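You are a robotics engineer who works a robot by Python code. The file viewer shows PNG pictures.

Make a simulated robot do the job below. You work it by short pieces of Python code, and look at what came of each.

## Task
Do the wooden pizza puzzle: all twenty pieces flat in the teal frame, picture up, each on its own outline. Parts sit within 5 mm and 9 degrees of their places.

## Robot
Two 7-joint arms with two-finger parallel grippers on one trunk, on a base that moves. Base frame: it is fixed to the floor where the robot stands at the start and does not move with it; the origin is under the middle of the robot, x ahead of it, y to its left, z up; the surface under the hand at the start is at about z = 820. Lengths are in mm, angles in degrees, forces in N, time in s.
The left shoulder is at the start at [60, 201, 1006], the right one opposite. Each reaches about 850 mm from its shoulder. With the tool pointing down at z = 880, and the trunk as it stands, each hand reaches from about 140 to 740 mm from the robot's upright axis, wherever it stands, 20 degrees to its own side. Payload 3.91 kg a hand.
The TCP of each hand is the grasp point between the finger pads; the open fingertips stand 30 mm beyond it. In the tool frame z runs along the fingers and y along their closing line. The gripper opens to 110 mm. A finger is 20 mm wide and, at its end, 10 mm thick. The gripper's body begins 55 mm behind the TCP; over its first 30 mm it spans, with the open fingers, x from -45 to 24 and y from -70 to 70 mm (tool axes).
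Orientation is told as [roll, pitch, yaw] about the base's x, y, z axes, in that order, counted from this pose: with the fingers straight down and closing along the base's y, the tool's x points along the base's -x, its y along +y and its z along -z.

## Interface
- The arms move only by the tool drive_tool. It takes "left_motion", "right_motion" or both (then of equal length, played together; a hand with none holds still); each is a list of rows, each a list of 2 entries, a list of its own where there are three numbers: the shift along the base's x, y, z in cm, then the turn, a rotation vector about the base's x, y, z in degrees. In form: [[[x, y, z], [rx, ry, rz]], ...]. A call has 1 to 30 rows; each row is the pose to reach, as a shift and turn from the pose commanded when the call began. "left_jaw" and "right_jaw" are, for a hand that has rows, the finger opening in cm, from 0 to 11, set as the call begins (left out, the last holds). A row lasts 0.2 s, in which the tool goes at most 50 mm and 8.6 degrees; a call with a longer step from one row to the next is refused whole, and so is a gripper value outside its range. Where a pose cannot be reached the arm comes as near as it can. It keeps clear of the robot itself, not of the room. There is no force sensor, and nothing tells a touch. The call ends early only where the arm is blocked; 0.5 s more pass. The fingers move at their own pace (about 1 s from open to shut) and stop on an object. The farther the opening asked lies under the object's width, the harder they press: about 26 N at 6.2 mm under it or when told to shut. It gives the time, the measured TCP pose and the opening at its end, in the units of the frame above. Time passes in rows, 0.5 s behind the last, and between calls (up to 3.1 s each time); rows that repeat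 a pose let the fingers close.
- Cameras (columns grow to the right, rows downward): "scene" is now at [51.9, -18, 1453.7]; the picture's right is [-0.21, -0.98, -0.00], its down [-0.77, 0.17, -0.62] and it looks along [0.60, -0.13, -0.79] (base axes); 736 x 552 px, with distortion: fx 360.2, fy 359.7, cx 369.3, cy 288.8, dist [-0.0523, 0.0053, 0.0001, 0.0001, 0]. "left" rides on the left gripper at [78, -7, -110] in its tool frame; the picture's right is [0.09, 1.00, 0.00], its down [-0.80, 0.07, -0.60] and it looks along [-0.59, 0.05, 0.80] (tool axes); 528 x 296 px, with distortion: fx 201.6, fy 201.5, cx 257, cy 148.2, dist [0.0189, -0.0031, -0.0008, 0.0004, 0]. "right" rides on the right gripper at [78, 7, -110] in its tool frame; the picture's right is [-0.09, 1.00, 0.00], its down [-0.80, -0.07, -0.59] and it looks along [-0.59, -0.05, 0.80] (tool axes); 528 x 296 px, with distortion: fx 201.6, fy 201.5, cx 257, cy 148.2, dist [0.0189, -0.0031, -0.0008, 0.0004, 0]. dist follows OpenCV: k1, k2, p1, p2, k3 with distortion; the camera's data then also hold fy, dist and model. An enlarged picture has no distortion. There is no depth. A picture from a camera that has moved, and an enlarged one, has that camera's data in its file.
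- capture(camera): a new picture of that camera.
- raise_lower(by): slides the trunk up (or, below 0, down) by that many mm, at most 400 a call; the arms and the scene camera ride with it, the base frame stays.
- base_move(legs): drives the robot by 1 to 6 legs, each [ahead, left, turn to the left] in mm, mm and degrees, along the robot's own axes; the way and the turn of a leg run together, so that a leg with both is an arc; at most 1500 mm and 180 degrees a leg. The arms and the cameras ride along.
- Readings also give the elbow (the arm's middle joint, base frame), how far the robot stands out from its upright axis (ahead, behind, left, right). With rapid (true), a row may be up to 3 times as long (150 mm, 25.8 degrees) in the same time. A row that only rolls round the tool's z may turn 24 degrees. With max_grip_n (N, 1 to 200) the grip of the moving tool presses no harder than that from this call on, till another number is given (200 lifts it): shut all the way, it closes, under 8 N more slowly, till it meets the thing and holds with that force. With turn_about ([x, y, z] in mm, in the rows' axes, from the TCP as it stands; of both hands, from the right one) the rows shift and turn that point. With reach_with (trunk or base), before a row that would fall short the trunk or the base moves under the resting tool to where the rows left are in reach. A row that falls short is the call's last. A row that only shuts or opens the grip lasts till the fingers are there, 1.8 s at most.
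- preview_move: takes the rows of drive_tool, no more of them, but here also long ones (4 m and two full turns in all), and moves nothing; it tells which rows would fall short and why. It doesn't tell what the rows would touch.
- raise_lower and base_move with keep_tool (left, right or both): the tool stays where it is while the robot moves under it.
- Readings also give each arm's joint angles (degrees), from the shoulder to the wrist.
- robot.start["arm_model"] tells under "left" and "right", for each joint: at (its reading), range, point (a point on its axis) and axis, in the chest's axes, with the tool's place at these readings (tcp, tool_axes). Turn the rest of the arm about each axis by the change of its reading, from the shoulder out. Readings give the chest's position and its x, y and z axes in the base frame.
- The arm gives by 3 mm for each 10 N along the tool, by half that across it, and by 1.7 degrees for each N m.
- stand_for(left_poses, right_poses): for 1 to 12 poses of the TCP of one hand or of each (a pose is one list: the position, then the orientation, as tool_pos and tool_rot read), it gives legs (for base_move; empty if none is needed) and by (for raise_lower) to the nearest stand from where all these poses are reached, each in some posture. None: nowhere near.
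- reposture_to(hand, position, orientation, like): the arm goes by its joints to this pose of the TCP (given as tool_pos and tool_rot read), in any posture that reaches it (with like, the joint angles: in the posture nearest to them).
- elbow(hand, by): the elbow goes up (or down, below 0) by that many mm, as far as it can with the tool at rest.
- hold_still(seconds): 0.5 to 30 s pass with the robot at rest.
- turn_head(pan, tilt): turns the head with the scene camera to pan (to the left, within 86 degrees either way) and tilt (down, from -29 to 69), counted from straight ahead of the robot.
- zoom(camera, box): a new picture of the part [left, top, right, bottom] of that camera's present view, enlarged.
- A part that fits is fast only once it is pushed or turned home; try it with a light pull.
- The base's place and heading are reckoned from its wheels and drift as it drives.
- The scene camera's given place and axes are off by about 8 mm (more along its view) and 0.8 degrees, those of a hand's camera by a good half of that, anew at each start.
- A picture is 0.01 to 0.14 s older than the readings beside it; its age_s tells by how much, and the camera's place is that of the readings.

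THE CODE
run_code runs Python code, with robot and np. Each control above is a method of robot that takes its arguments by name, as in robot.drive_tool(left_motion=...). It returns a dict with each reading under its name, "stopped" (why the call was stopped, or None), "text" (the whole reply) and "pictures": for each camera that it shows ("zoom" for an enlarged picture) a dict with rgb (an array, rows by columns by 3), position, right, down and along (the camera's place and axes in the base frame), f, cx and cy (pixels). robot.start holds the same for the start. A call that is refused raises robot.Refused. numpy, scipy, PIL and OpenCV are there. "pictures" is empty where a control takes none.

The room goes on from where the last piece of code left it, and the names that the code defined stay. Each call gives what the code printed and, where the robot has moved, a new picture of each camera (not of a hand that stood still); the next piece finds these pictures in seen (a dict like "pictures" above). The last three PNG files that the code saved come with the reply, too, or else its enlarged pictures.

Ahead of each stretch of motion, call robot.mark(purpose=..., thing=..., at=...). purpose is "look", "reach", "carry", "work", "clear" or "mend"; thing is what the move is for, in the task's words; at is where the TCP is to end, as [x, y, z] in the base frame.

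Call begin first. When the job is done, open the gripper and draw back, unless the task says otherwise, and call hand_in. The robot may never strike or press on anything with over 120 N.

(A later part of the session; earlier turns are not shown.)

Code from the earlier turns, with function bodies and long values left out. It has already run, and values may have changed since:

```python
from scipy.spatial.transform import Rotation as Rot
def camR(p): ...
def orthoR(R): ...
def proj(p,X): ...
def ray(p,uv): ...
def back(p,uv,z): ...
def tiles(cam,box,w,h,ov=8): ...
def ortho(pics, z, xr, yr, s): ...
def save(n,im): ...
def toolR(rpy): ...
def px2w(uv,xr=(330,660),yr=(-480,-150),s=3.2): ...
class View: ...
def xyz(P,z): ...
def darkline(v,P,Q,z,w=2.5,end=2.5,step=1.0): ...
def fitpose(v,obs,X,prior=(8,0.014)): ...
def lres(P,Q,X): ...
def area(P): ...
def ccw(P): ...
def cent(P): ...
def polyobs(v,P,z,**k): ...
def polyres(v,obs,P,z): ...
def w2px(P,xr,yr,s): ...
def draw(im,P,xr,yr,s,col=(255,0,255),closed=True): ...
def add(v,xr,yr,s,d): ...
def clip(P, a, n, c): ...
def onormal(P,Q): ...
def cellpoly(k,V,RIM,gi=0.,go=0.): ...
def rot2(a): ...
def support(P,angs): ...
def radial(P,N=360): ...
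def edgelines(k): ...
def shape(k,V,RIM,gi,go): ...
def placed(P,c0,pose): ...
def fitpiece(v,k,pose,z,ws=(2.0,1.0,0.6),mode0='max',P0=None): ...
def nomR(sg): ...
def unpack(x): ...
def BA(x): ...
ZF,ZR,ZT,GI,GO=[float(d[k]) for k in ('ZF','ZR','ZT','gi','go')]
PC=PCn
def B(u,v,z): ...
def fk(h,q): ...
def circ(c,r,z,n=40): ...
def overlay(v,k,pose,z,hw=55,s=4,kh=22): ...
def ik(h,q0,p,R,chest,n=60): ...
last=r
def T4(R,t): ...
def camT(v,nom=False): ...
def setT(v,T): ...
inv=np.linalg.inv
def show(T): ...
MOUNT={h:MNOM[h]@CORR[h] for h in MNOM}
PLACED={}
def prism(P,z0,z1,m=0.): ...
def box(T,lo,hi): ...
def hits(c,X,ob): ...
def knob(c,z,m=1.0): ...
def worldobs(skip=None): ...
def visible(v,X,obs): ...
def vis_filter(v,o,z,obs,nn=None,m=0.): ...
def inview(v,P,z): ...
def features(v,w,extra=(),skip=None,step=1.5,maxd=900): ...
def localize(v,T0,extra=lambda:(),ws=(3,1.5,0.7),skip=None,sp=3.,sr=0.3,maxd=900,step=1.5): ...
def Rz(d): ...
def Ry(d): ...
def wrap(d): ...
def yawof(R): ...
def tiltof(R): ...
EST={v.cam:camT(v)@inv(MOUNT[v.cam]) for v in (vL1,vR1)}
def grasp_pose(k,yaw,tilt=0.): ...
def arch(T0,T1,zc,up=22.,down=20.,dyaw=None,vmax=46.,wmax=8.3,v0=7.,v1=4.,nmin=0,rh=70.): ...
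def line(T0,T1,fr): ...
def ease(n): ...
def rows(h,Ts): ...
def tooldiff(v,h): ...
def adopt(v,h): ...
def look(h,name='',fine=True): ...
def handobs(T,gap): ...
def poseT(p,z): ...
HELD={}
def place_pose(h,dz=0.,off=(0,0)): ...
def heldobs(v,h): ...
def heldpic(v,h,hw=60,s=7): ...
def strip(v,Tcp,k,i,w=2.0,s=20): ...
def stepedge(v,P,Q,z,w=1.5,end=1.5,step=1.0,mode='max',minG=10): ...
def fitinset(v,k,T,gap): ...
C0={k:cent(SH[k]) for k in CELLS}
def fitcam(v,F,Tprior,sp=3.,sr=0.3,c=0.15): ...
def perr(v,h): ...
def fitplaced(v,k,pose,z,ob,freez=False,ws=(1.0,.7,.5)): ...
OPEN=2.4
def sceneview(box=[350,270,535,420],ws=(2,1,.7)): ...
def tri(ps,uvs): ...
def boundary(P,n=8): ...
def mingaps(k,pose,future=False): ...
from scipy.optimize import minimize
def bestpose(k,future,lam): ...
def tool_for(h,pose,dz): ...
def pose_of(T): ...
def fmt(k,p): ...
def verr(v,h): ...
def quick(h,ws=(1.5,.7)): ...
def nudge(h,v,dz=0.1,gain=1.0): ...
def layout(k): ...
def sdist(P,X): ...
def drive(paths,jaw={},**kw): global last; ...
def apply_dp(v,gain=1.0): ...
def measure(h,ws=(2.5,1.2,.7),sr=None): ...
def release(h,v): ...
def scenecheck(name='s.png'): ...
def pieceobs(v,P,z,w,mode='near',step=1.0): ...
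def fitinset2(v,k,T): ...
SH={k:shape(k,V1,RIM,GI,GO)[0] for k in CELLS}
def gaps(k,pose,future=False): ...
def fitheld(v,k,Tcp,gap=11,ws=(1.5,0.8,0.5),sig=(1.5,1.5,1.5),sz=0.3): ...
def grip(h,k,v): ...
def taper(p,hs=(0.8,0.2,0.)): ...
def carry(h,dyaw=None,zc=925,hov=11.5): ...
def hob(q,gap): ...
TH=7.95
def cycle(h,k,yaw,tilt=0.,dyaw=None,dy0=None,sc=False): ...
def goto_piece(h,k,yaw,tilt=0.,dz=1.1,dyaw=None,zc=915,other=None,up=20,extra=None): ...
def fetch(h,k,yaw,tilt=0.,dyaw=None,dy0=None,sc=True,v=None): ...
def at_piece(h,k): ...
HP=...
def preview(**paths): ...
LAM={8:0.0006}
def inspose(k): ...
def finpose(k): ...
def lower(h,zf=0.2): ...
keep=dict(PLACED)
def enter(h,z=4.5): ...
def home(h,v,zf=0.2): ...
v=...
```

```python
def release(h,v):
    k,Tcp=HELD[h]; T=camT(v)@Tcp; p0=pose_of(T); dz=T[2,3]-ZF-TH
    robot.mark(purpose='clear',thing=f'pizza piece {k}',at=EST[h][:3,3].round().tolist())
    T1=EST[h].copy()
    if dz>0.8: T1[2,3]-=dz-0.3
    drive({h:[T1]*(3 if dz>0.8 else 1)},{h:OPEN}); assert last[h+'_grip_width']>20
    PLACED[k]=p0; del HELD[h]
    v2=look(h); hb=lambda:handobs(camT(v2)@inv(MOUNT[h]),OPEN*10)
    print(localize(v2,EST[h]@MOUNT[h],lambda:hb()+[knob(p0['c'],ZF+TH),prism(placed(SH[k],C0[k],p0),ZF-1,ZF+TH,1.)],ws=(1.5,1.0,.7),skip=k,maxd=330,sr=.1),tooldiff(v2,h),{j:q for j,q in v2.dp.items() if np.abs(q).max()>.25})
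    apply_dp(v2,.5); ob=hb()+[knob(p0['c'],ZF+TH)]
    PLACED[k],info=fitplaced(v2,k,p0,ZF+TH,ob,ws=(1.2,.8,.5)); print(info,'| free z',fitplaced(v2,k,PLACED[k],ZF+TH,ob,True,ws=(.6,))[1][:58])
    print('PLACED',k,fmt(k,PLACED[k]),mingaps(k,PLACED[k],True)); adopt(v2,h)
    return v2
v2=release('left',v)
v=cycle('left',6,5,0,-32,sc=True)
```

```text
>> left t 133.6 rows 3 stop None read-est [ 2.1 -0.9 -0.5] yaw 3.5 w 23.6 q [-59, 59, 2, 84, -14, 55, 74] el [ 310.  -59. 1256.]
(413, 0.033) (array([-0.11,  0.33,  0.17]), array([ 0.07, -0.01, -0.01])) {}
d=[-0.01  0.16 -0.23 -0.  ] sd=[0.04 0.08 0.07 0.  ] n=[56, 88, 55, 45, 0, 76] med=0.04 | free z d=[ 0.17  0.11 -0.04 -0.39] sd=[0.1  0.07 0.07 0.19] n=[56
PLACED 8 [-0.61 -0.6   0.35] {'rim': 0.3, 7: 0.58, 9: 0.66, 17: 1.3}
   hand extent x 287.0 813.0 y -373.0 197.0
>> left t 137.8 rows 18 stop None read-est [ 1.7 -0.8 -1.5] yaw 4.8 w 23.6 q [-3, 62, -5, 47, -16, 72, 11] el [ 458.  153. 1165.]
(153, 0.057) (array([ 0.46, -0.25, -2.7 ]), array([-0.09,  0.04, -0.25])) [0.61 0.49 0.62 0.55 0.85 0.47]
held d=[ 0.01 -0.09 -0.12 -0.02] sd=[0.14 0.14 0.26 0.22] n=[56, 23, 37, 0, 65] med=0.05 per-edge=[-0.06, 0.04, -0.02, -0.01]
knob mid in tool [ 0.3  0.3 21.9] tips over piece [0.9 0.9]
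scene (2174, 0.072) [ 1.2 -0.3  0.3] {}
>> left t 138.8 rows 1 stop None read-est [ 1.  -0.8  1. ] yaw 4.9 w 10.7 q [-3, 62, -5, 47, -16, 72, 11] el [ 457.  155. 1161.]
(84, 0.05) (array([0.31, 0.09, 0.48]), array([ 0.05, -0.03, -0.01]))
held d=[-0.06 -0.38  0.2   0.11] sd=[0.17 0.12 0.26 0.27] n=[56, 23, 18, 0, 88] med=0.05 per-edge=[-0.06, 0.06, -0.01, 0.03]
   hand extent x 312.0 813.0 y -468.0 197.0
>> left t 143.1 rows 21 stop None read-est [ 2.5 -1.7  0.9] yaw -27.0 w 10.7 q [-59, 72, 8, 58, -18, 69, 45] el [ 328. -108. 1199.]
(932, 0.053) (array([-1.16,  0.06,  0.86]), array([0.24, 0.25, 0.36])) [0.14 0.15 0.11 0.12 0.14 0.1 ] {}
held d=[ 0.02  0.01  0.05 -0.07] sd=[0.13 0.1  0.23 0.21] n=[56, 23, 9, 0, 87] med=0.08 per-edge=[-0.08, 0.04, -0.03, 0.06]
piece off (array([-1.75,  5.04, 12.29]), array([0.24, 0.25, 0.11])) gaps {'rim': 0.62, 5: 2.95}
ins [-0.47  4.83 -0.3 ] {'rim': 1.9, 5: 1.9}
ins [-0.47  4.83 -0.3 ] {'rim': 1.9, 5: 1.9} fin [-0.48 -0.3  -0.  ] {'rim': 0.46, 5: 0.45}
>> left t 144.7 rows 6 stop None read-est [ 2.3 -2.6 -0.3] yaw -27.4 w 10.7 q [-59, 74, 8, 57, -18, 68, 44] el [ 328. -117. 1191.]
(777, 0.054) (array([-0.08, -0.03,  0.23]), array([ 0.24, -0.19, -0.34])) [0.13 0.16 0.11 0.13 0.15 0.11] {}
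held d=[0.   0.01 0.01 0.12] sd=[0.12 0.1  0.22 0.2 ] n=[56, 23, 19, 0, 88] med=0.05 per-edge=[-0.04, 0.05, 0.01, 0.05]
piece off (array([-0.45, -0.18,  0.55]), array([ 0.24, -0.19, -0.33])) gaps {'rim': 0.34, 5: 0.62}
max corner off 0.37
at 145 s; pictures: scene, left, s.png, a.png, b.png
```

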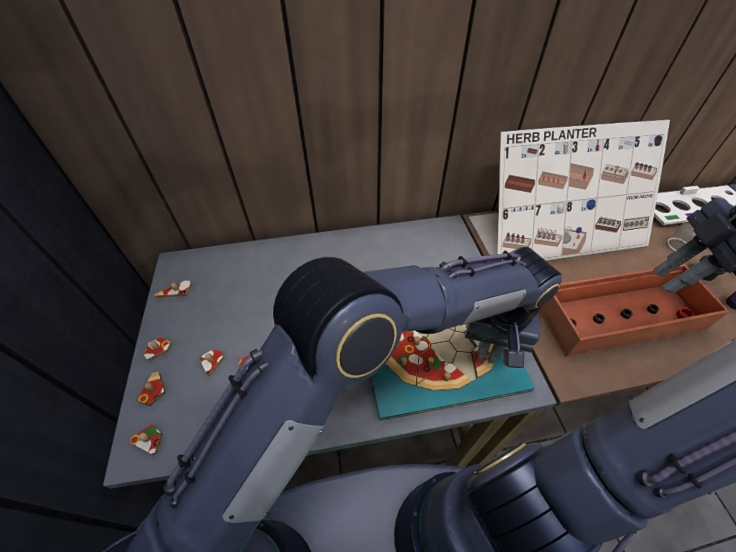

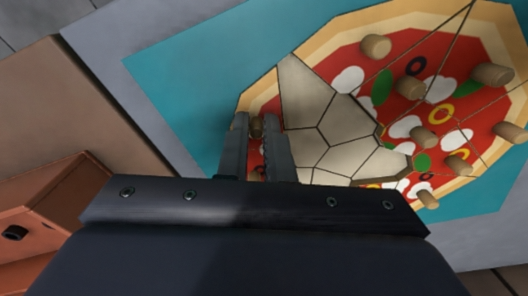

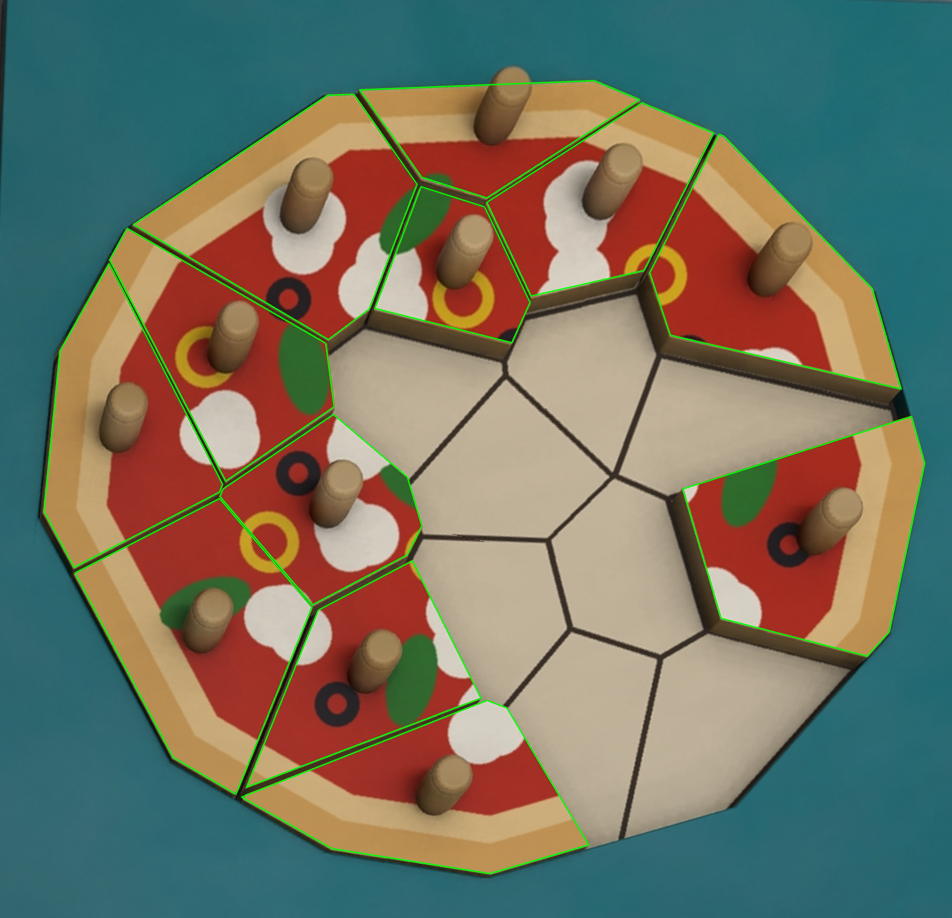

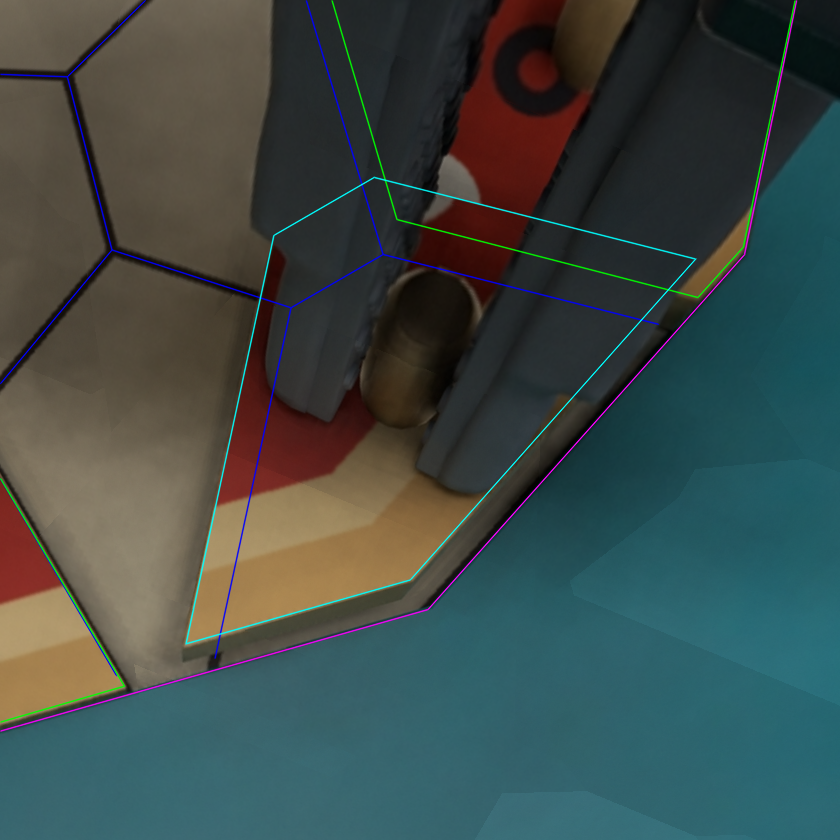

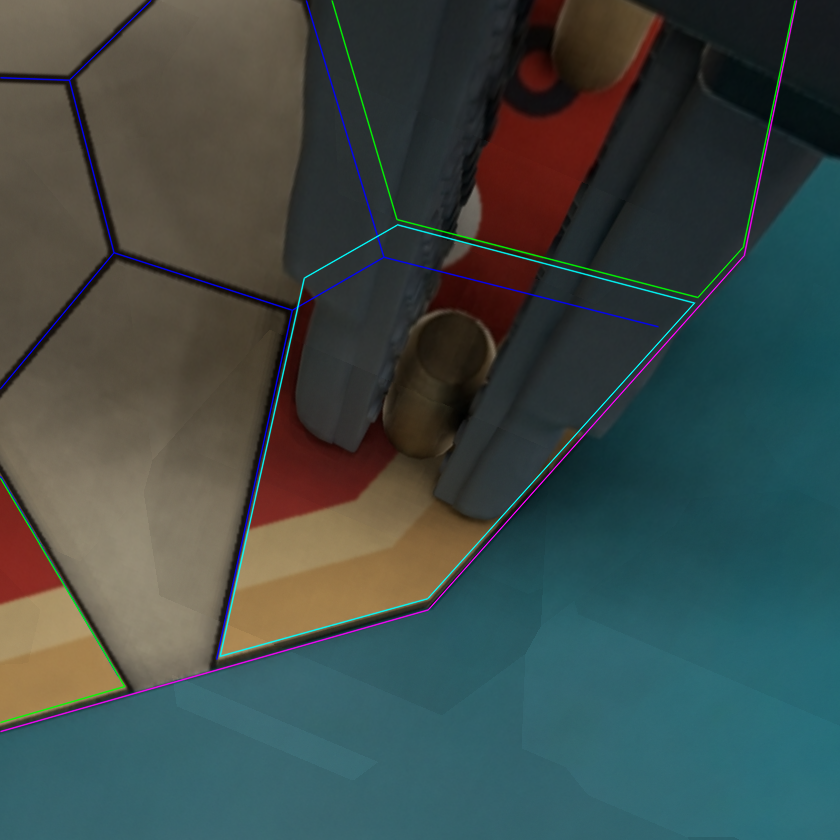

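```python
def cycle(h,k,yaw,tilt=0.,dyaw=None,dy0=None,sc=True,dz=2.0):
    v=goto_piece(h,k,yaw,tilt,dz=dz,dyaw=dy0)
    v=fetch(h,k,yaw,tilt,dyaw,dy0,sc,v=v); assert np.abs(perr(v,h)[0][:2]).max()<8 and np.median(np.abs(v.e))<0.12
    if min(mingaps(k,inspose(k)).values(),default=9)>=1.75: return lower(h)
    v=enter(h)
    return home(h,v) if v.ok else v
v2=release('left',v)
v=cycle('left',4,25,0,-185,dz=2.3)
```

```text
>> left t 145.4 rows 1 stop None read-est [ 2.5 -2.2 -0.2] yaw -27.4 w 23.9 q [-59, 73, 8, 58, -18, 68, 44] el [ 328. -115. 1195.]
(750, 0.054) (array([0.18, 0.27, 0.2 ]), array([-0.39,  0.12,  0.02])) {}
d=[-0.01 -0.   -0.17 -0.  ] sd=[0.1  0.1  0.24 0.  ] n=[56, 24, 35, 0, 67] med=0.06 | free z d=[ 0.24 -0.04  0.08 -0.62] sd=[0.16 0.1  0.23 0.29] n=[56
PLACED 6 [-0.46 -0.18 -0.5 ] {'rim': 0.21, 5: 0.63, 7: 0.94, 16: 1.45}
   hand extent x 312.0 811.0 y -473.0 300.0
>> left t 150.1 rows 21 stop None read-est [ 1.2 -1.7  0.1] yaw 24.9 w 23.9 q [4, 57, -10, 50, -12, 70, 20] el [ 449.  191. 1176.]
(54, 0.033) (array([ 1.15, -0.1 , -0.73]), array([-0.04, -0.04, -0.04])) [0.72 0.79 0.81 0.92 0.98 0.69]
held d=[-0.01 -0.   -0.    0.01] sd=[0.14 0.1  0.14 0.25] n=[2, 69, 72, 5, 22] med=0.04 per-edge=[-0.0, 0.03, -0.14, 0.08]
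knob mid in tool [ 1.   0.6 25.1] tips over piece [4.1 4.1]
scene (2221, 0.073) [1.  0.2 0.7] {}
>> left t 151.3 rows 1 stop None read-est [ 0.3 -1.7  1.2] yaw 24.9 w 10.5 q [4, 57, -10, 50, -12, 71, 20] el [ 445.  194. 1172.]
Traceback (most recent call last):
  File "code45", line 19, in fetch
    grip(h,k,v); v=carry(h,dyaw); save('a.png',heldpic(v,h)); return v
    ~~~~^^^^^^^
  File "code40", line 26, in grip
    print(localize(v2,camT(v),lambda:handobs(camT(v2)@inv(MOUNT[h]),11)+[prism(placed(SH[k],C0[k],PC[k]),ZT-8,ZT,2.)],ws=(1.5,.7),skip=k,maxd=380,sp=.6,sr=.1),tooldiff(v2,h)); adopt(v2,h)
          ~~~~~~~~^^^^^^^^^^^^^^^^^^^^^^^^^^^^^^^^^^^^^^^^^^^^^^^^^^^^^^^^^^^^^^^^^^^^^^^^^^^^^^^^^^^^^^^^^^^^^^^^^^^^^^^^^^^^^^^^^^^^^^^^^^^^^^^^^^^^^^^^^^^^
  File "code17", line 90, in localize
    v.F=features(v,w,extra(),skip,step,maxd); e=fitcam(v,v.F,T0,sp,sr,max(0.15,w/4))
                                                ~~~~~~^^^^^^^^^^^^^^^^^^^^^^^^^^^^^^
  File "code24", line 14, in fitcam
    A=np.concatenate([np.repeat(f[1][None],len(f[4]),0) for f in F]); Nn=np.concatenate([np.repeat(onormal(f[1],f[2])[None],len(f[4]),0) for f in F])
ValueError: need at least one array to concatenate
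at 151 s; pictures: scene, left, s.png
```

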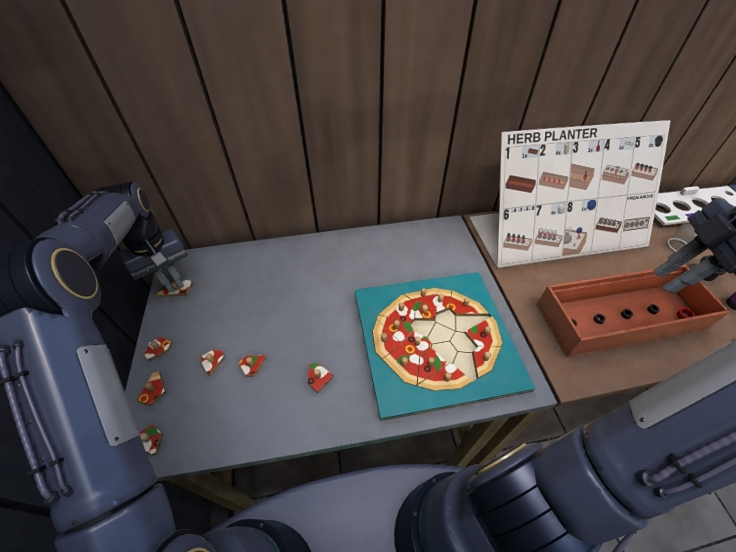

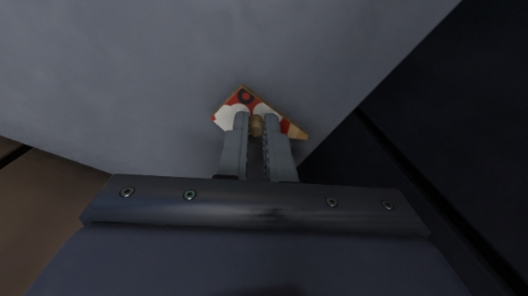

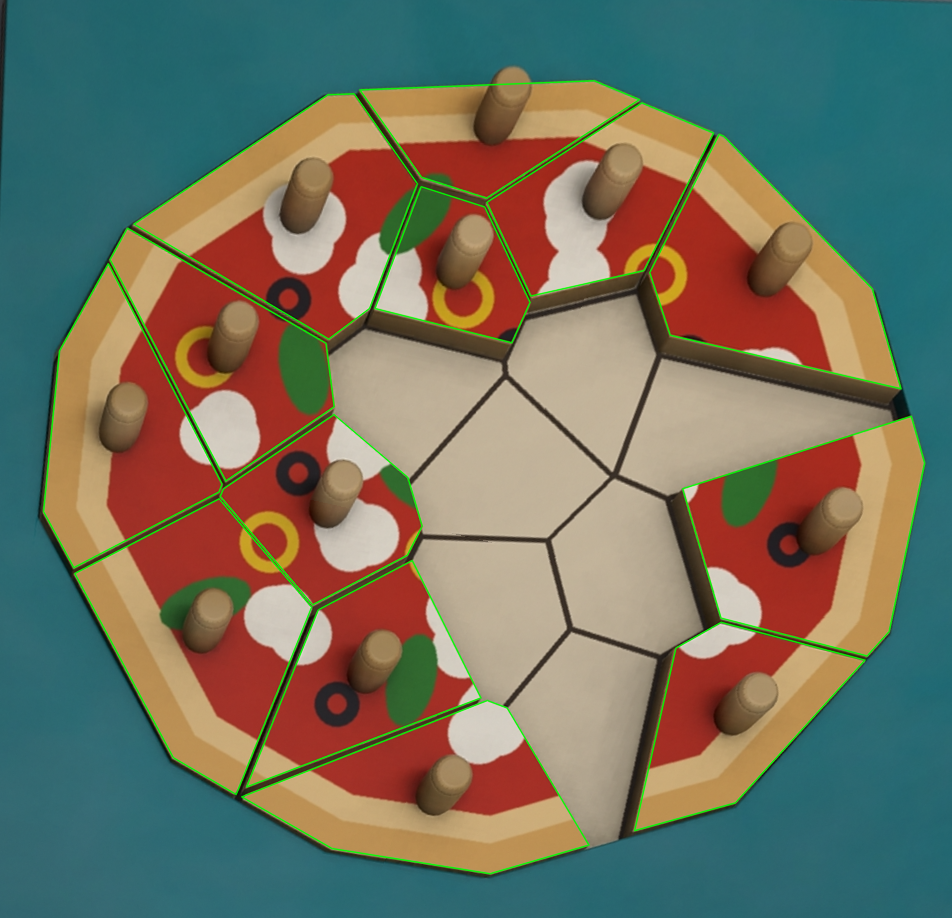

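```python
def localize(v,T0,extra=lambda:(),ws=(3,1.5,0.7),skip=None,sp=3.,sr=0.3,maxd=900,step=1.5):
    setT(v,T0); v.dp={}; v.cov=np.eye(6); v.e=np.array([9.])
    for w in ws:
        v.F=features(v,w,extra(),skip,step,maxd)
        if not v.F: return 0,9
        e=fitcam(v,v.F,T0,sp,sr,max(0.15,w/4))
    v.e=e; return len(e),round(float(np.median(np.abs(e))),3)
h='left'; q=look(h); T0=EST[h].copy(); T0[2,3]+=.4; setT(q,T0@MOUNT[h])
Tcp,info=fitheld(q,4,inv(camT(q))@poseT(PC[4],ZT),ws=(2.5,1.2,.7,.5),sig=(2.5,2.5,1.5),sz=.6); print(info); HELD[h]=(4,Tcp); del PC[4]; EST[h]=T0
v=carry(h,-185); save('a.png',heldpic(v,h))
assert np.abs(perr(v,h)[0][:2]).max()<8
v=lower(h)
```

```text
held d=[-0.63  0.75  0.02  0.11] sd=[0.19 0.09 0.11 0.34] n=[2, 97, 69, 24, 19] med=0.03 per-edge=[0.04, 0.0, 0.02, -0.01]
   hand extent x 437.0 812.0 y -472.0 300.0
Traceback (most recent call last):
  File "code58", line 11, in <module>
    v=carry(h,-185); save('a.png',heldpic(v,h))
  File "code40", line 36, in carry
    t=preview(**{h:p}); assert t.startswith('every row'),t
                               ~~~~~~~~~~~~^^^^^^^^^^^^^
AssertionError: left hand would fall short: row 25, 26, 27, 28, 29 (row 25: joint 7 at its end (1 is at the shoulder); short by 5.0 mm and 65.0 degrees; another posture of the arm reaches the last pose; with reach_with the robot looks for a place from which the rows are in reach)
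at 151 s; pictures: scene, 1632_zoom.png, 1633_zoom.png, 1634_zoom.png
```

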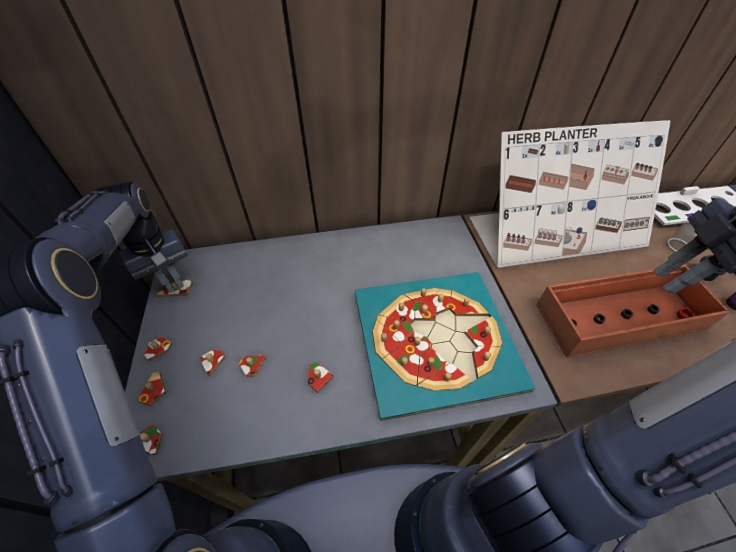

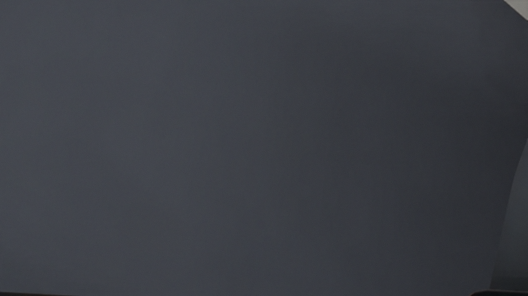

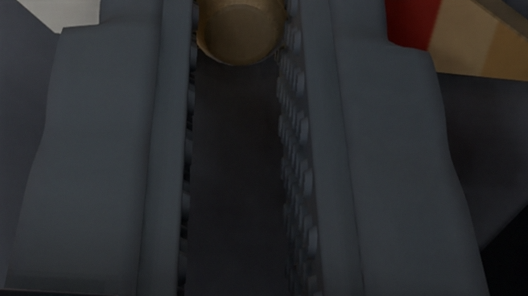

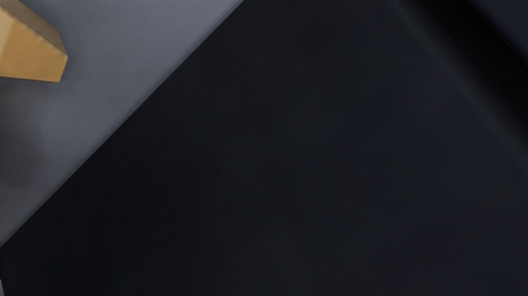

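```python
def rows(h,Ts):
    T0=EST[h]; out=[]; prev=np.zeros(3)
    for T in Ts:
        rv=np.degrees(Rot.from_matrix(T[:3,:3]@T0[:3,:3].T).as_rotvec()); n=np.linalg.norm(rv)
        if n>90:
            alt=rv*(1-360/n)
            if np.linalg.norm(alt-prev)<np.linalg.norm(rv-prev): rv=alt
        prev=rv; out.append([((T[:3,3]-T0[:3,3])/10).round(4).tolist(),rv.round(4).tolist()])
    return out
v=carry(h,-185); save('a.png',heldpic(v,h))
assert np.abs(perr(v,h)[0][:2]).max()<8
v=lower(h)
```

```text
hand extent x 437.0 812.0 y -472.0 300.0
>> left t 157.2 rows 29 stop None read-est [ 1.4 -1.2  0.9] yaw -160.0 w 10.5 q [-47, 83, 28, 37, -39, 83, -92] el [ 390. -104. 1130.]
(890, 0.069) (array([-2.09, -0.41, -0.06]), array([-0.03,  0.04,  0.02])) [0.13 0.16 0.1  0.14 0.15 0.1 ] {}
held d=[-0.04 -0.   -0.1  -0.09] sd=[0.13 0.08 0.13 0.23] n=[2, 93, 53, 25, 7] med=0.04 per-edge=[0.01, -0.01, -0.0, -0.1]
piece off (array([-2.46,  2.71, 11.36]), array([-0.03,  0.04, -0.21])) gaps {5: 0.12}
ins [-0.31  3.14 -0.14] {3: 2.35, 5: 2.28}
ins [-0.27  3.11 -0.08] {3: 2.32, 5: 2.29} fin [ 0.3  -0.5  -0.08] {'rim': 0.45, 3: 0.96, 5: 1.72}
>> left t 158.6 rows 6 stop None read-est [ 2.7 -0.2  1.2] yaw -159.9 w 10.5 q [-47, 84, 27, 36, -39, 82, -93] el [ 389. -108. 1119.]
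(806, 0.059) (array([-0.63,  0.61,  0.58]), array([-0.02,  0.06, -0.1 ])) [0.11 0.15 0.09 0.14 0.13 0.1 ] {}
held d=[-0.03  0.   -0.   -0.03] sd=[0.13 0.08 0.11 0.22] n=[2, 96, 50, 24, 22] med=0.04 per-edge=[0.03, -0.01, 0.02, -0.02]
piece off (array([-0.39,  0.1 ,  0.75]), array([-0.02,  0.06, -0.18])) gaps {'rim': 1.23, 3: 1.71, 5: 1.29}
max corner off 0.98
at 159 s; pictures: scene, left, a.png, b.png
```

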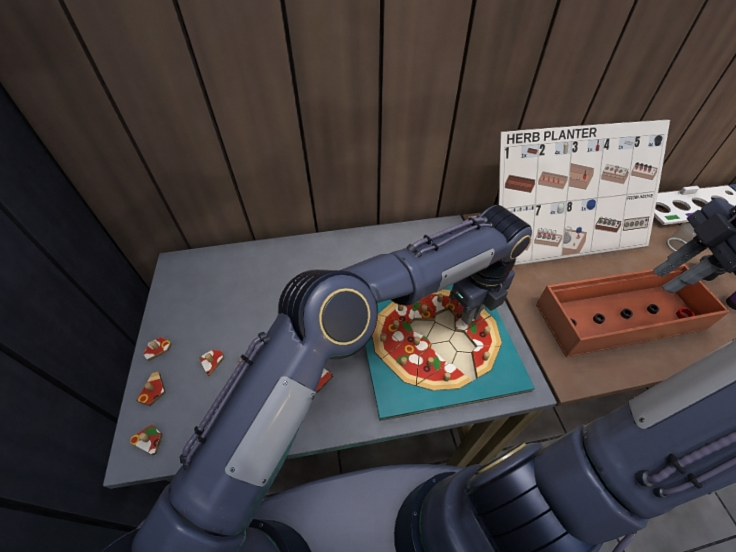

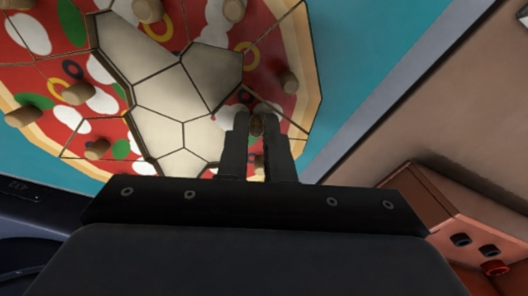

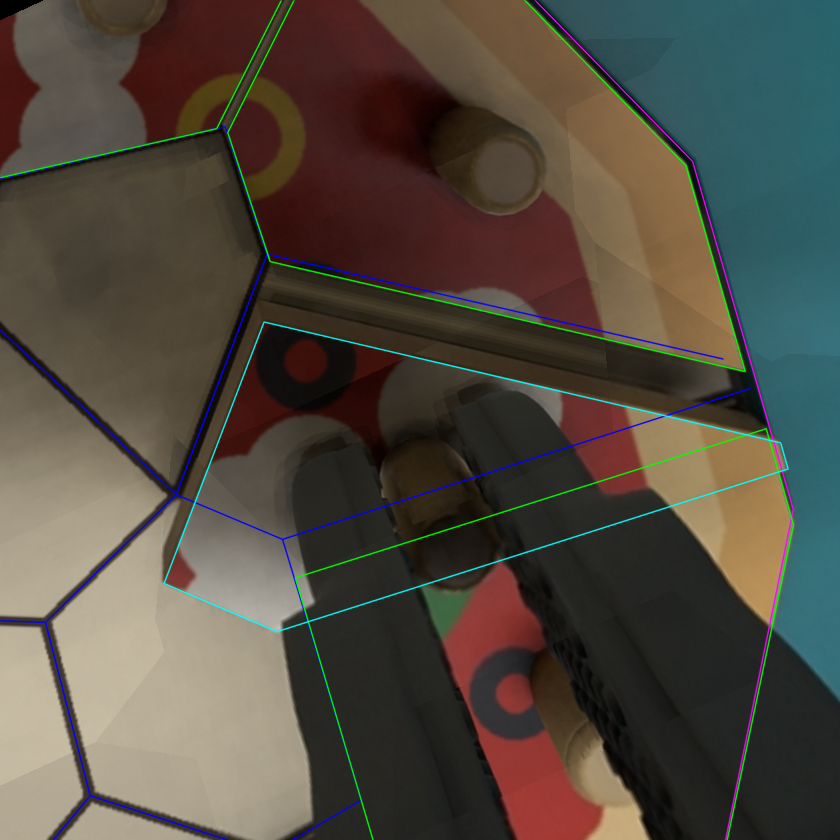

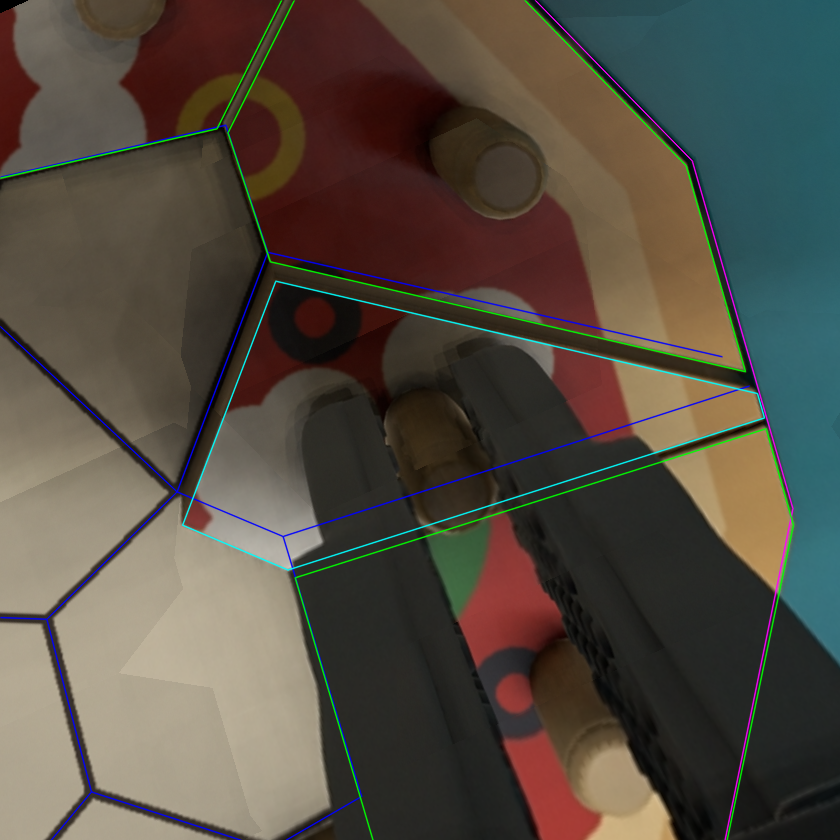

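```python
def future(k0,p0,order):
    keep=dict(PLACED); PLACED[k0]=p0; o=[]
    for k in order:
        i_=inspose(k); o.append((k,min(mingaps(k,i_).values(),default=9),round(float(np.linalg.norm(i_['c']-C0[k])),1))); PLACED[k]=finpose(k)
    PLACED.clear(); PLACED.update(keep); return o
cur=pose_of(camT(v)@HELD['left'][1])
print(future(4,cur,[19,7,16,17,15,20])); print(future(4,v.fin,[19,7,16,17,15,20])); print(future(4,cur,[15,19,7,16,17,20]))
```

```text
[(19, 2.22, 3.5), (7, 2.22, 4.1), (16, 1.14, 3.5), (17, 1.21, 0.8), (15, 1.03, 1.7), (20, 1.47, 0.4)]
[(19, 2.22, 3.5), (7, 2.22, 4.1), (16, 1.54, 3.1), (17, 1.21, 0.8), (15, 1.18, 1.8), (20, 1.56, 0.2)]
[(15, 1.13, 3.7), (19, 0.89, 1.3), (7, 2.22, 4.1), (16, 1.12, 3.5), (17, 1.2, 0.7), (20, 1.41, 0.3)]
at 159 s; pictures: none, as the robot has not moved
```

```python
v=nudge('left',v,dz=0.4)
v2=release('left',v)
v=cycle('left',19,-135,0,115,dz=1.5)
```

```text
>> left t 159.3 rows 2 stop None read-est [ 3.4 -1.7 -0.1] yaw -159.9 w 10.5 q [-47, 85, 27, 36, -39, 82, -93] el [ 391. -109. 1120.]
(758, 0.061) (array([-0.59, -0.28, -0.55]), array([ 0.01, -0.  , -0.11])) [0.12 0.16 0.09 0.15 0.14 0.1 ] {}
held d=[-0.01  0.01  0.04 -0.03] sd=[0.13 0.09 0.11 0.23] n=[2, 96, 47, 24, 22] med=0.05 per-edge=[0.03, -0.01, 0.03, -0.01]
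piece off (array([-0.3 , -0.76, -0.17]), array([-0.01,  0.06, -0.15])) gaps {'rim': 0.37, 3: 1.44, 5: 1.1}
max corner off 0.71
>> left t 160.1 rows 1 stop None read-est [ 4.4 -1.4  0.6] yaw -159.9 w 23.9 q [-47, 85, 27, 35, -39, 82, -93] el [ 390. -110. 1123.]
(740, 0.061) (array([0.4 , 0.05, 0.07]), array([0.05, 0.06, 0.01])) {}
d=[ 0.55  0.05 -0.03  0.  ] sd=[0.07 0.09 0.15 0.  ] n=[1, 59, 49, 7, 13] med=0.05 | free z d=[ 0.07  0.01 -0.01  0.16] sd=[0.24 0.1  0.15 0.55] n=[2,
PLACED 4 [ 0.25 -0.71 -0.18] {'rim': 0.27, 3: 0.89, 5: 1.73, 15: 1.5, 16: 1.54, 20: 2.13}
   hand extent x 438.0 630.0 y -476.0 223.0
>> left t 163.8 rows 17 stop None read-est [ 4.7 -1.1  0. ] yaw -134.7 w 23.9 q [14, 31, 19, 108, -40, 51, -104] el [ 331.  252. 1263.]
(178, 0.044) (array([ 3.24, -0.69,  0.53]), array([0.05, 0.04, 0.41])) [0.34 0.52 0.42 0.52 0.43 0.33]
held d=[-0.03  0.13  0.25  0.14] sd=[0.14 0.11 0.35 0.24] n=[9, 27, 0, 21, 0, 6] med=0.03 per-edge=[0.02, 0.02, 0.03, 0.02]
knob mid in tool [-1.8 -2.6 25.4] tips over piece [4.5 4.5]
scene (2295, 0.075) [0.3 0.3 1.5] {10: array([ 0.04, -0.01,  0.16])}
>> left t 164.9 rows 1 stop None read-est [ 1.4 -0.3 -0.3] yaw -134.7 w 11.0 q [14, 31, 19, 108, -40, 51, -104] el [ 329.  254. 1267.]
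(158, 0.042) (array([-0.01,  0.08,  0.58]), array([ 0.  ,  0.05, -0.01]))
held d=[0.81 2.42 0.02 0.08] sd=[0.19 0.09 0.36 0.49] n=[9, 27, 0, 0, 0, 31] med=0.03 per-edge=[-0.01, -0.0, -0.0]
   hand extent x 404.0 633.0 y -379.0 223.0
>> left t 169.0 rows 20 stop None read-est [ 1.4 -1.5 -1.2] yaw -20.7 w 10.8 q [-47, 65, 4, 65, -18, 66, 39] el [ 370.  -51. 1216.]
(1150, 0.057) (array([-1.42,  0.61, -0.74]), array([ 0.04,  0.11, -0.23])) [0.15 0.08 0.09 0.09 0.18 0.08] {}
held d=[-0.03  0.01 -0.11 -0.05] sd=[0.13 0.07 0.29 0.27] n=[51, 27, 0, 0, 0, 31] med=0.03 per-edge=[0.03, -0.02, -0.02]
piece off (array([-3.76, -2.08, 10.72]), array([ 0.04,  0.11, -0.36])) gaps {12: 2.72, 18: 0.83}
ins [-2.25 -2.72 -0.02] {14: 2.22, 18: 2.33}
ins [-2.26 -2.73 -0.02] {14: 2.23, 18: 2.33} fin [-0.09  0.75  0.  ] {12: 0.38, 13: 0.42, 14: 0.96, 18: 1.72}
>> left t 170.3 rows 6 stop None read-est [1.5 0.4 0.2] yaw -20.1 w 10.8 q [-47, 66, 4, 66, -18, 65, 39] el [ 371.  -52. 1212.]
(1079, 0.056) (array([-0.62,  0.17, -0.17]), array([0.06, 0.14, 0.14])) [0.14 0.08 0.08 0.08 0.17 0.08] {}
held d=[ 0.   -0.01 -0.07 -0.03] sd=[0.13 0.07 0.29 0.27] n=[51, 29, 0, 0, 0, 31] med=0.02 per-edge=[0.03, -0.02, -0.02]
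piece off (array([-0.79,  0.94, -0.  ]), array([0.06, 0.14, 0.07])) gaps {12: 0.25, 13: 0.83, 14: 1.65, 18: 1.06}
max corner off 0.76
at 170 s; pictures: scene, left, s.png, a.png, b.png
```

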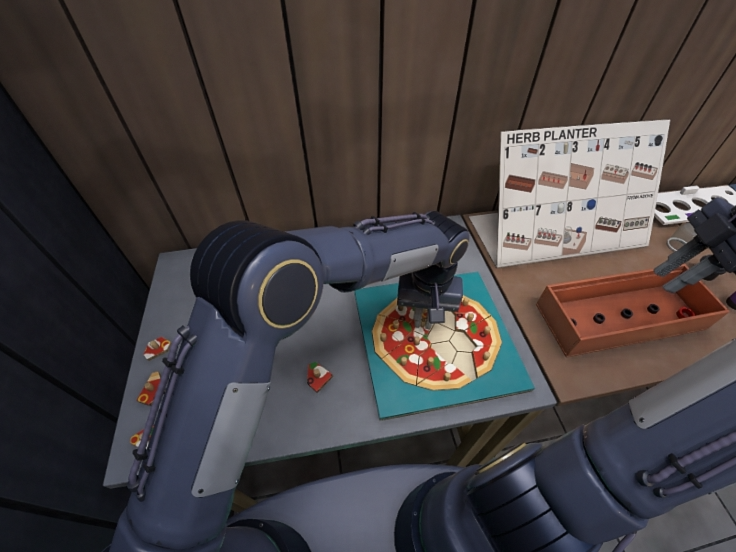

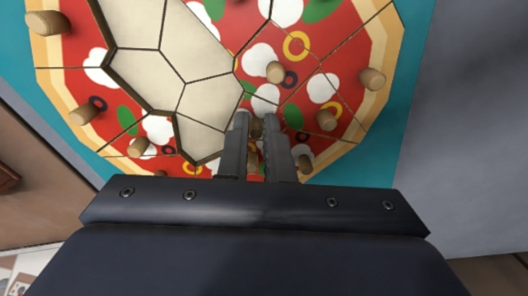

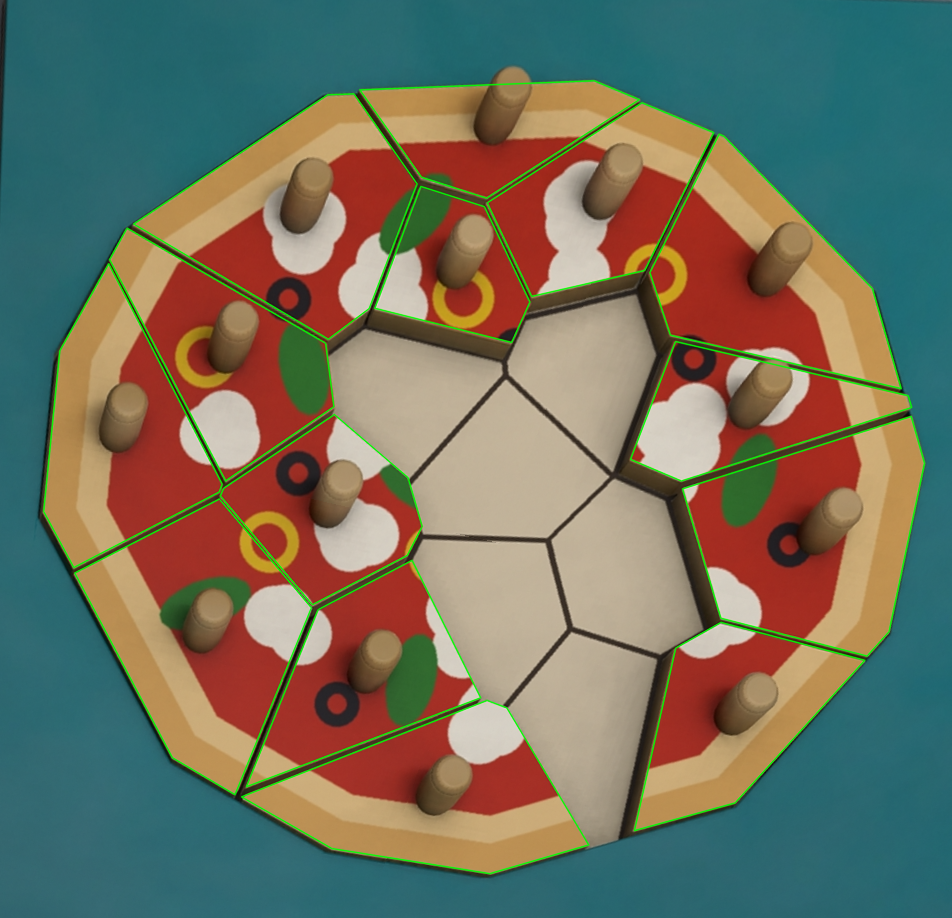

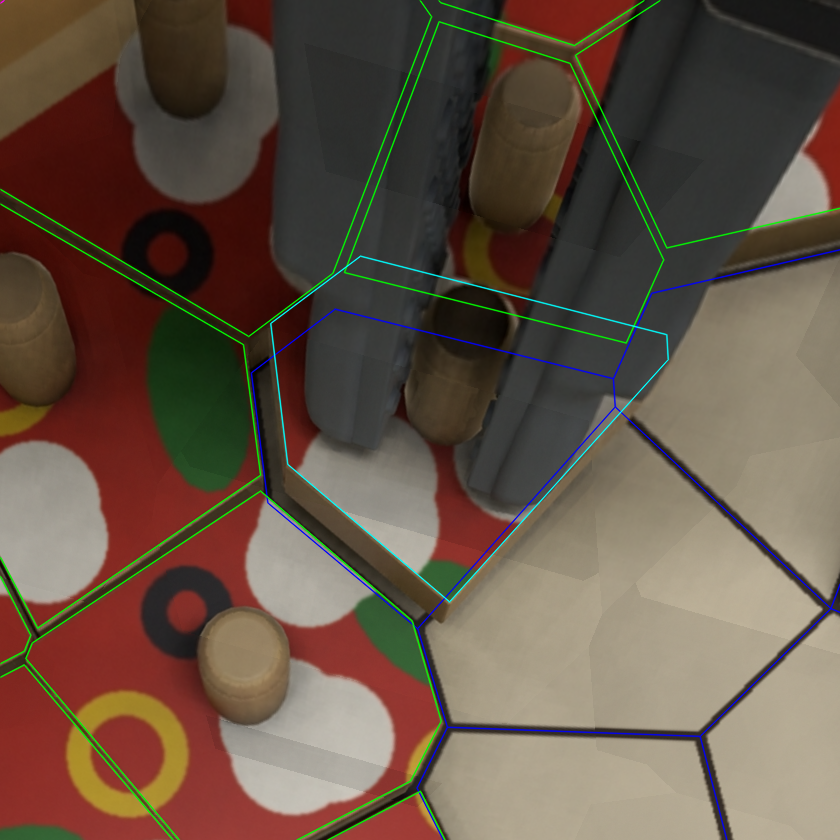

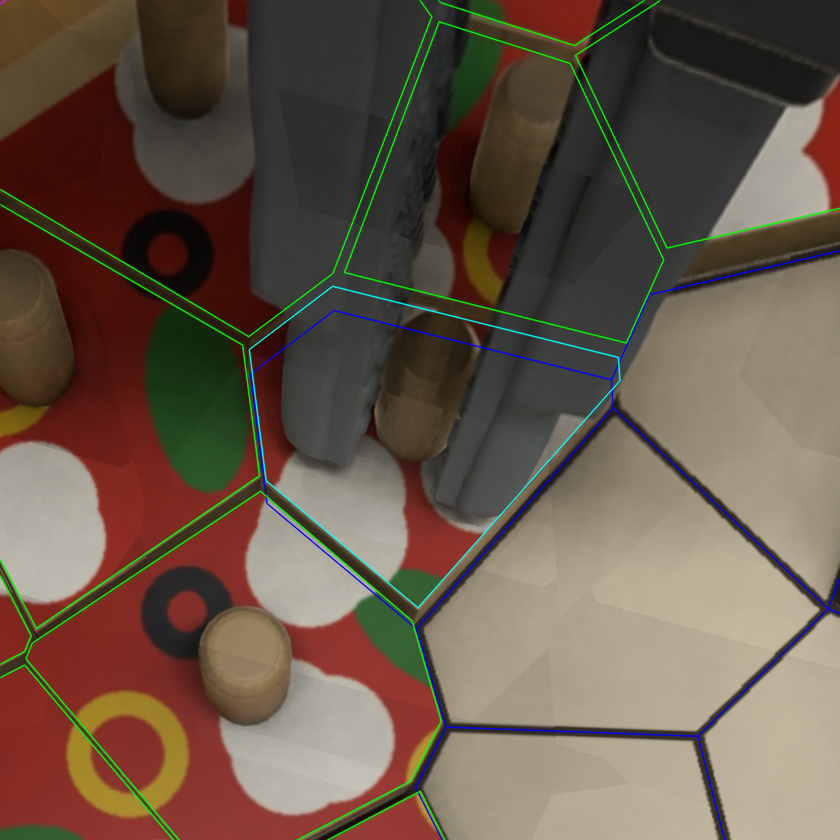

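```python
v2=release('left',v)
v=goto_piece('left',7,20,0,dz=1.8); print('stands out',last['stands out'])
v=fetch('left',7,20,0,-170,sc=True,v=v); assert np.abs(perr(v,'left')[0][:2]).max()<8
v=lower('left')
print(future(7,pose_of(camT(v)@HELD['left'][1]),[16,17,15,20])); print(future(7,v.fin,[16,17,15,20]))
```

```text
>> left t 171.1 rows 1 stop None read-est [2.  0.4 0.5] yaw -20.2 w 23.6 q [-47, 66, 4, 66, -18, 64, 39] el [ 369.  -51. 1213.]
(1089, 0.06) (array([0.  , 0.26, 0.26]), array([-0.02, -0.33, -0.02])) {}
d=[-0.44  0.29  0.29  0.  ] sd=[0.08 0.11 0.4  0.  ] n=[51, 26, 0, 12, 0, 8] med=0.03 | free z d=[-0.05  0.02  0.02  0.13] sd=[0.29 0.12 0.46 0.64] n=[50
PLACED 19 [-1.23  1.23  0.36] {12: -0.08, 13: 0.97, 14: 2.05, 15: 2.34, 18: 0.48, 20: 0.99}
   hand extent x 386.0 586.0 y -375.0 319.0
>> left t 174.8 rows 17 stop None read-est [ 2.1 -2.7 -0.3] yaw 20.0 w 23.6 q [-1, 22, -20, 112, -18, 42, 15] el [ 289.  218. 1300.]
(97, 0.051) (array([ 0.35, -0.59,  0.25]), array([ 0.11,  0.06, -0.03])) [0.6  0.53 0.43 0.54 0.81 0.31]
held d=[ 0.02  0.09 -0.01  0.2 ] sd=[0.11 0.09 0.21 0.22] n=[6, 45, 49, 55, 13] med=0.04 per-edge=[0.07, -0.02, 0.11, -0.01, 0.05]
knob mid in tool [ 0.2  0.6 25.4] tips over piece [4.6 4.6]
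stands out [445.0, 287.0, 385.0, 709.0]
scene (2321, 0.082) [ 0.2  0.7 -0.3] {5: array([0.27, 0.09, 0.01]), 12: array([-0.  ,  0.19, -0.09])}
>> left t 175.9 rows 1 stop None read-est [ 1.5 -1.2 -1. ] yaw 20.0 w 10.8 q [-1, 23, -20, 112, -17, 42, 15] el [ 294.  219. 1299.]
(45, 0.051) (array([ 0.68,  0.03, -0.35]), array([ 0.03, -0.02, -0.01]))
held d=[-0.35  0.65 -0.29  0.15] sd=[0.13 0.1  0.23 0.29] n=[0, 43, 49, 57, 34] med=0.04 per-edge=[0.02, 0.03, -0.0, 0.02]
   hand extent x 345.0 568.0 y -433.0 318.0
>> left t 181.4 rows 27 stop None read-est [ 2.6 -0.2 -1.1] yaw -149.6 w 10.8 q [-46, 69, 27, 69, -38, 69, -68] el [ 381.  -57. 1195.]
(801, 0.063) (array([-1.07,  0.62, -0.25]), array([-0.03,  0.03, -0.15])) [0.2  0.14 0.11 0.13 0.21 0.15] {}
held d=[-0.09  0.16 -0.03  0.08] sd=[0.11 0.09 0.25 0.22] n=[0, 45, 45, 55, 25] med=0.06 per-edge=[-0.01, 0.1, -0.02, 0.04]
piece off (array([ 2.89,  1.35, 11.33]), array([-0.03,  0.03, -0.15])) gaps {6: 2.65, 8: 0.76}
ins [4.06 0.58 0.03] {6: 2.07, 8: 2.12}
ins [4.28 0.61 0.03] {6: 2.14, 8: 2.2} fin [-0.42 -0.17  0.  ] {'rim': 0.54, 6: 0.36, 8: 0.44}
>> left t 182.7 rows 6 stop None read-est [ 4.  -2.3 -0.4] yaw -149.6 w 10.8 q [-46, 70, 27, 69, -38, 68, -67] el [ 382.  -64. 1192.]
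(772, 0.062) (array([ 0.75, -1.24,  0.22]), array([ 0.01,  0.04, -0.15])) [0.18 0.12 0.1  0.13 0.2  0.14] {}
held d=[ 0.05 -0.14 -0.11 -0.2 ] sd=[0.1  0.09 0.24 0.22] n=[0, 46, 45, 55, 22] med=0.05 per-edge=[-0.06, -0.03, -0.02, -0.06]
piece off (array([ 0.36, -1.54,  0.22]), array([ 0.01,  0.04, -0.26])) gaps {'rim': 0.92, 6: -0.54, 8: 1.83}
max corner off 1.71
[(16, 0.99, 3.9), (17, 1.32, 0.8), (15, 1.03, 2.0), (20, 1.1, 0.3)]
[(16, 1.57, 3.0), (17, 1.27, 0.9), (15, 1.26, 2.2), (20, 1.23, 0.3)]
at 183 s; pictures: scene, left, s.png, a.png, b.png
```

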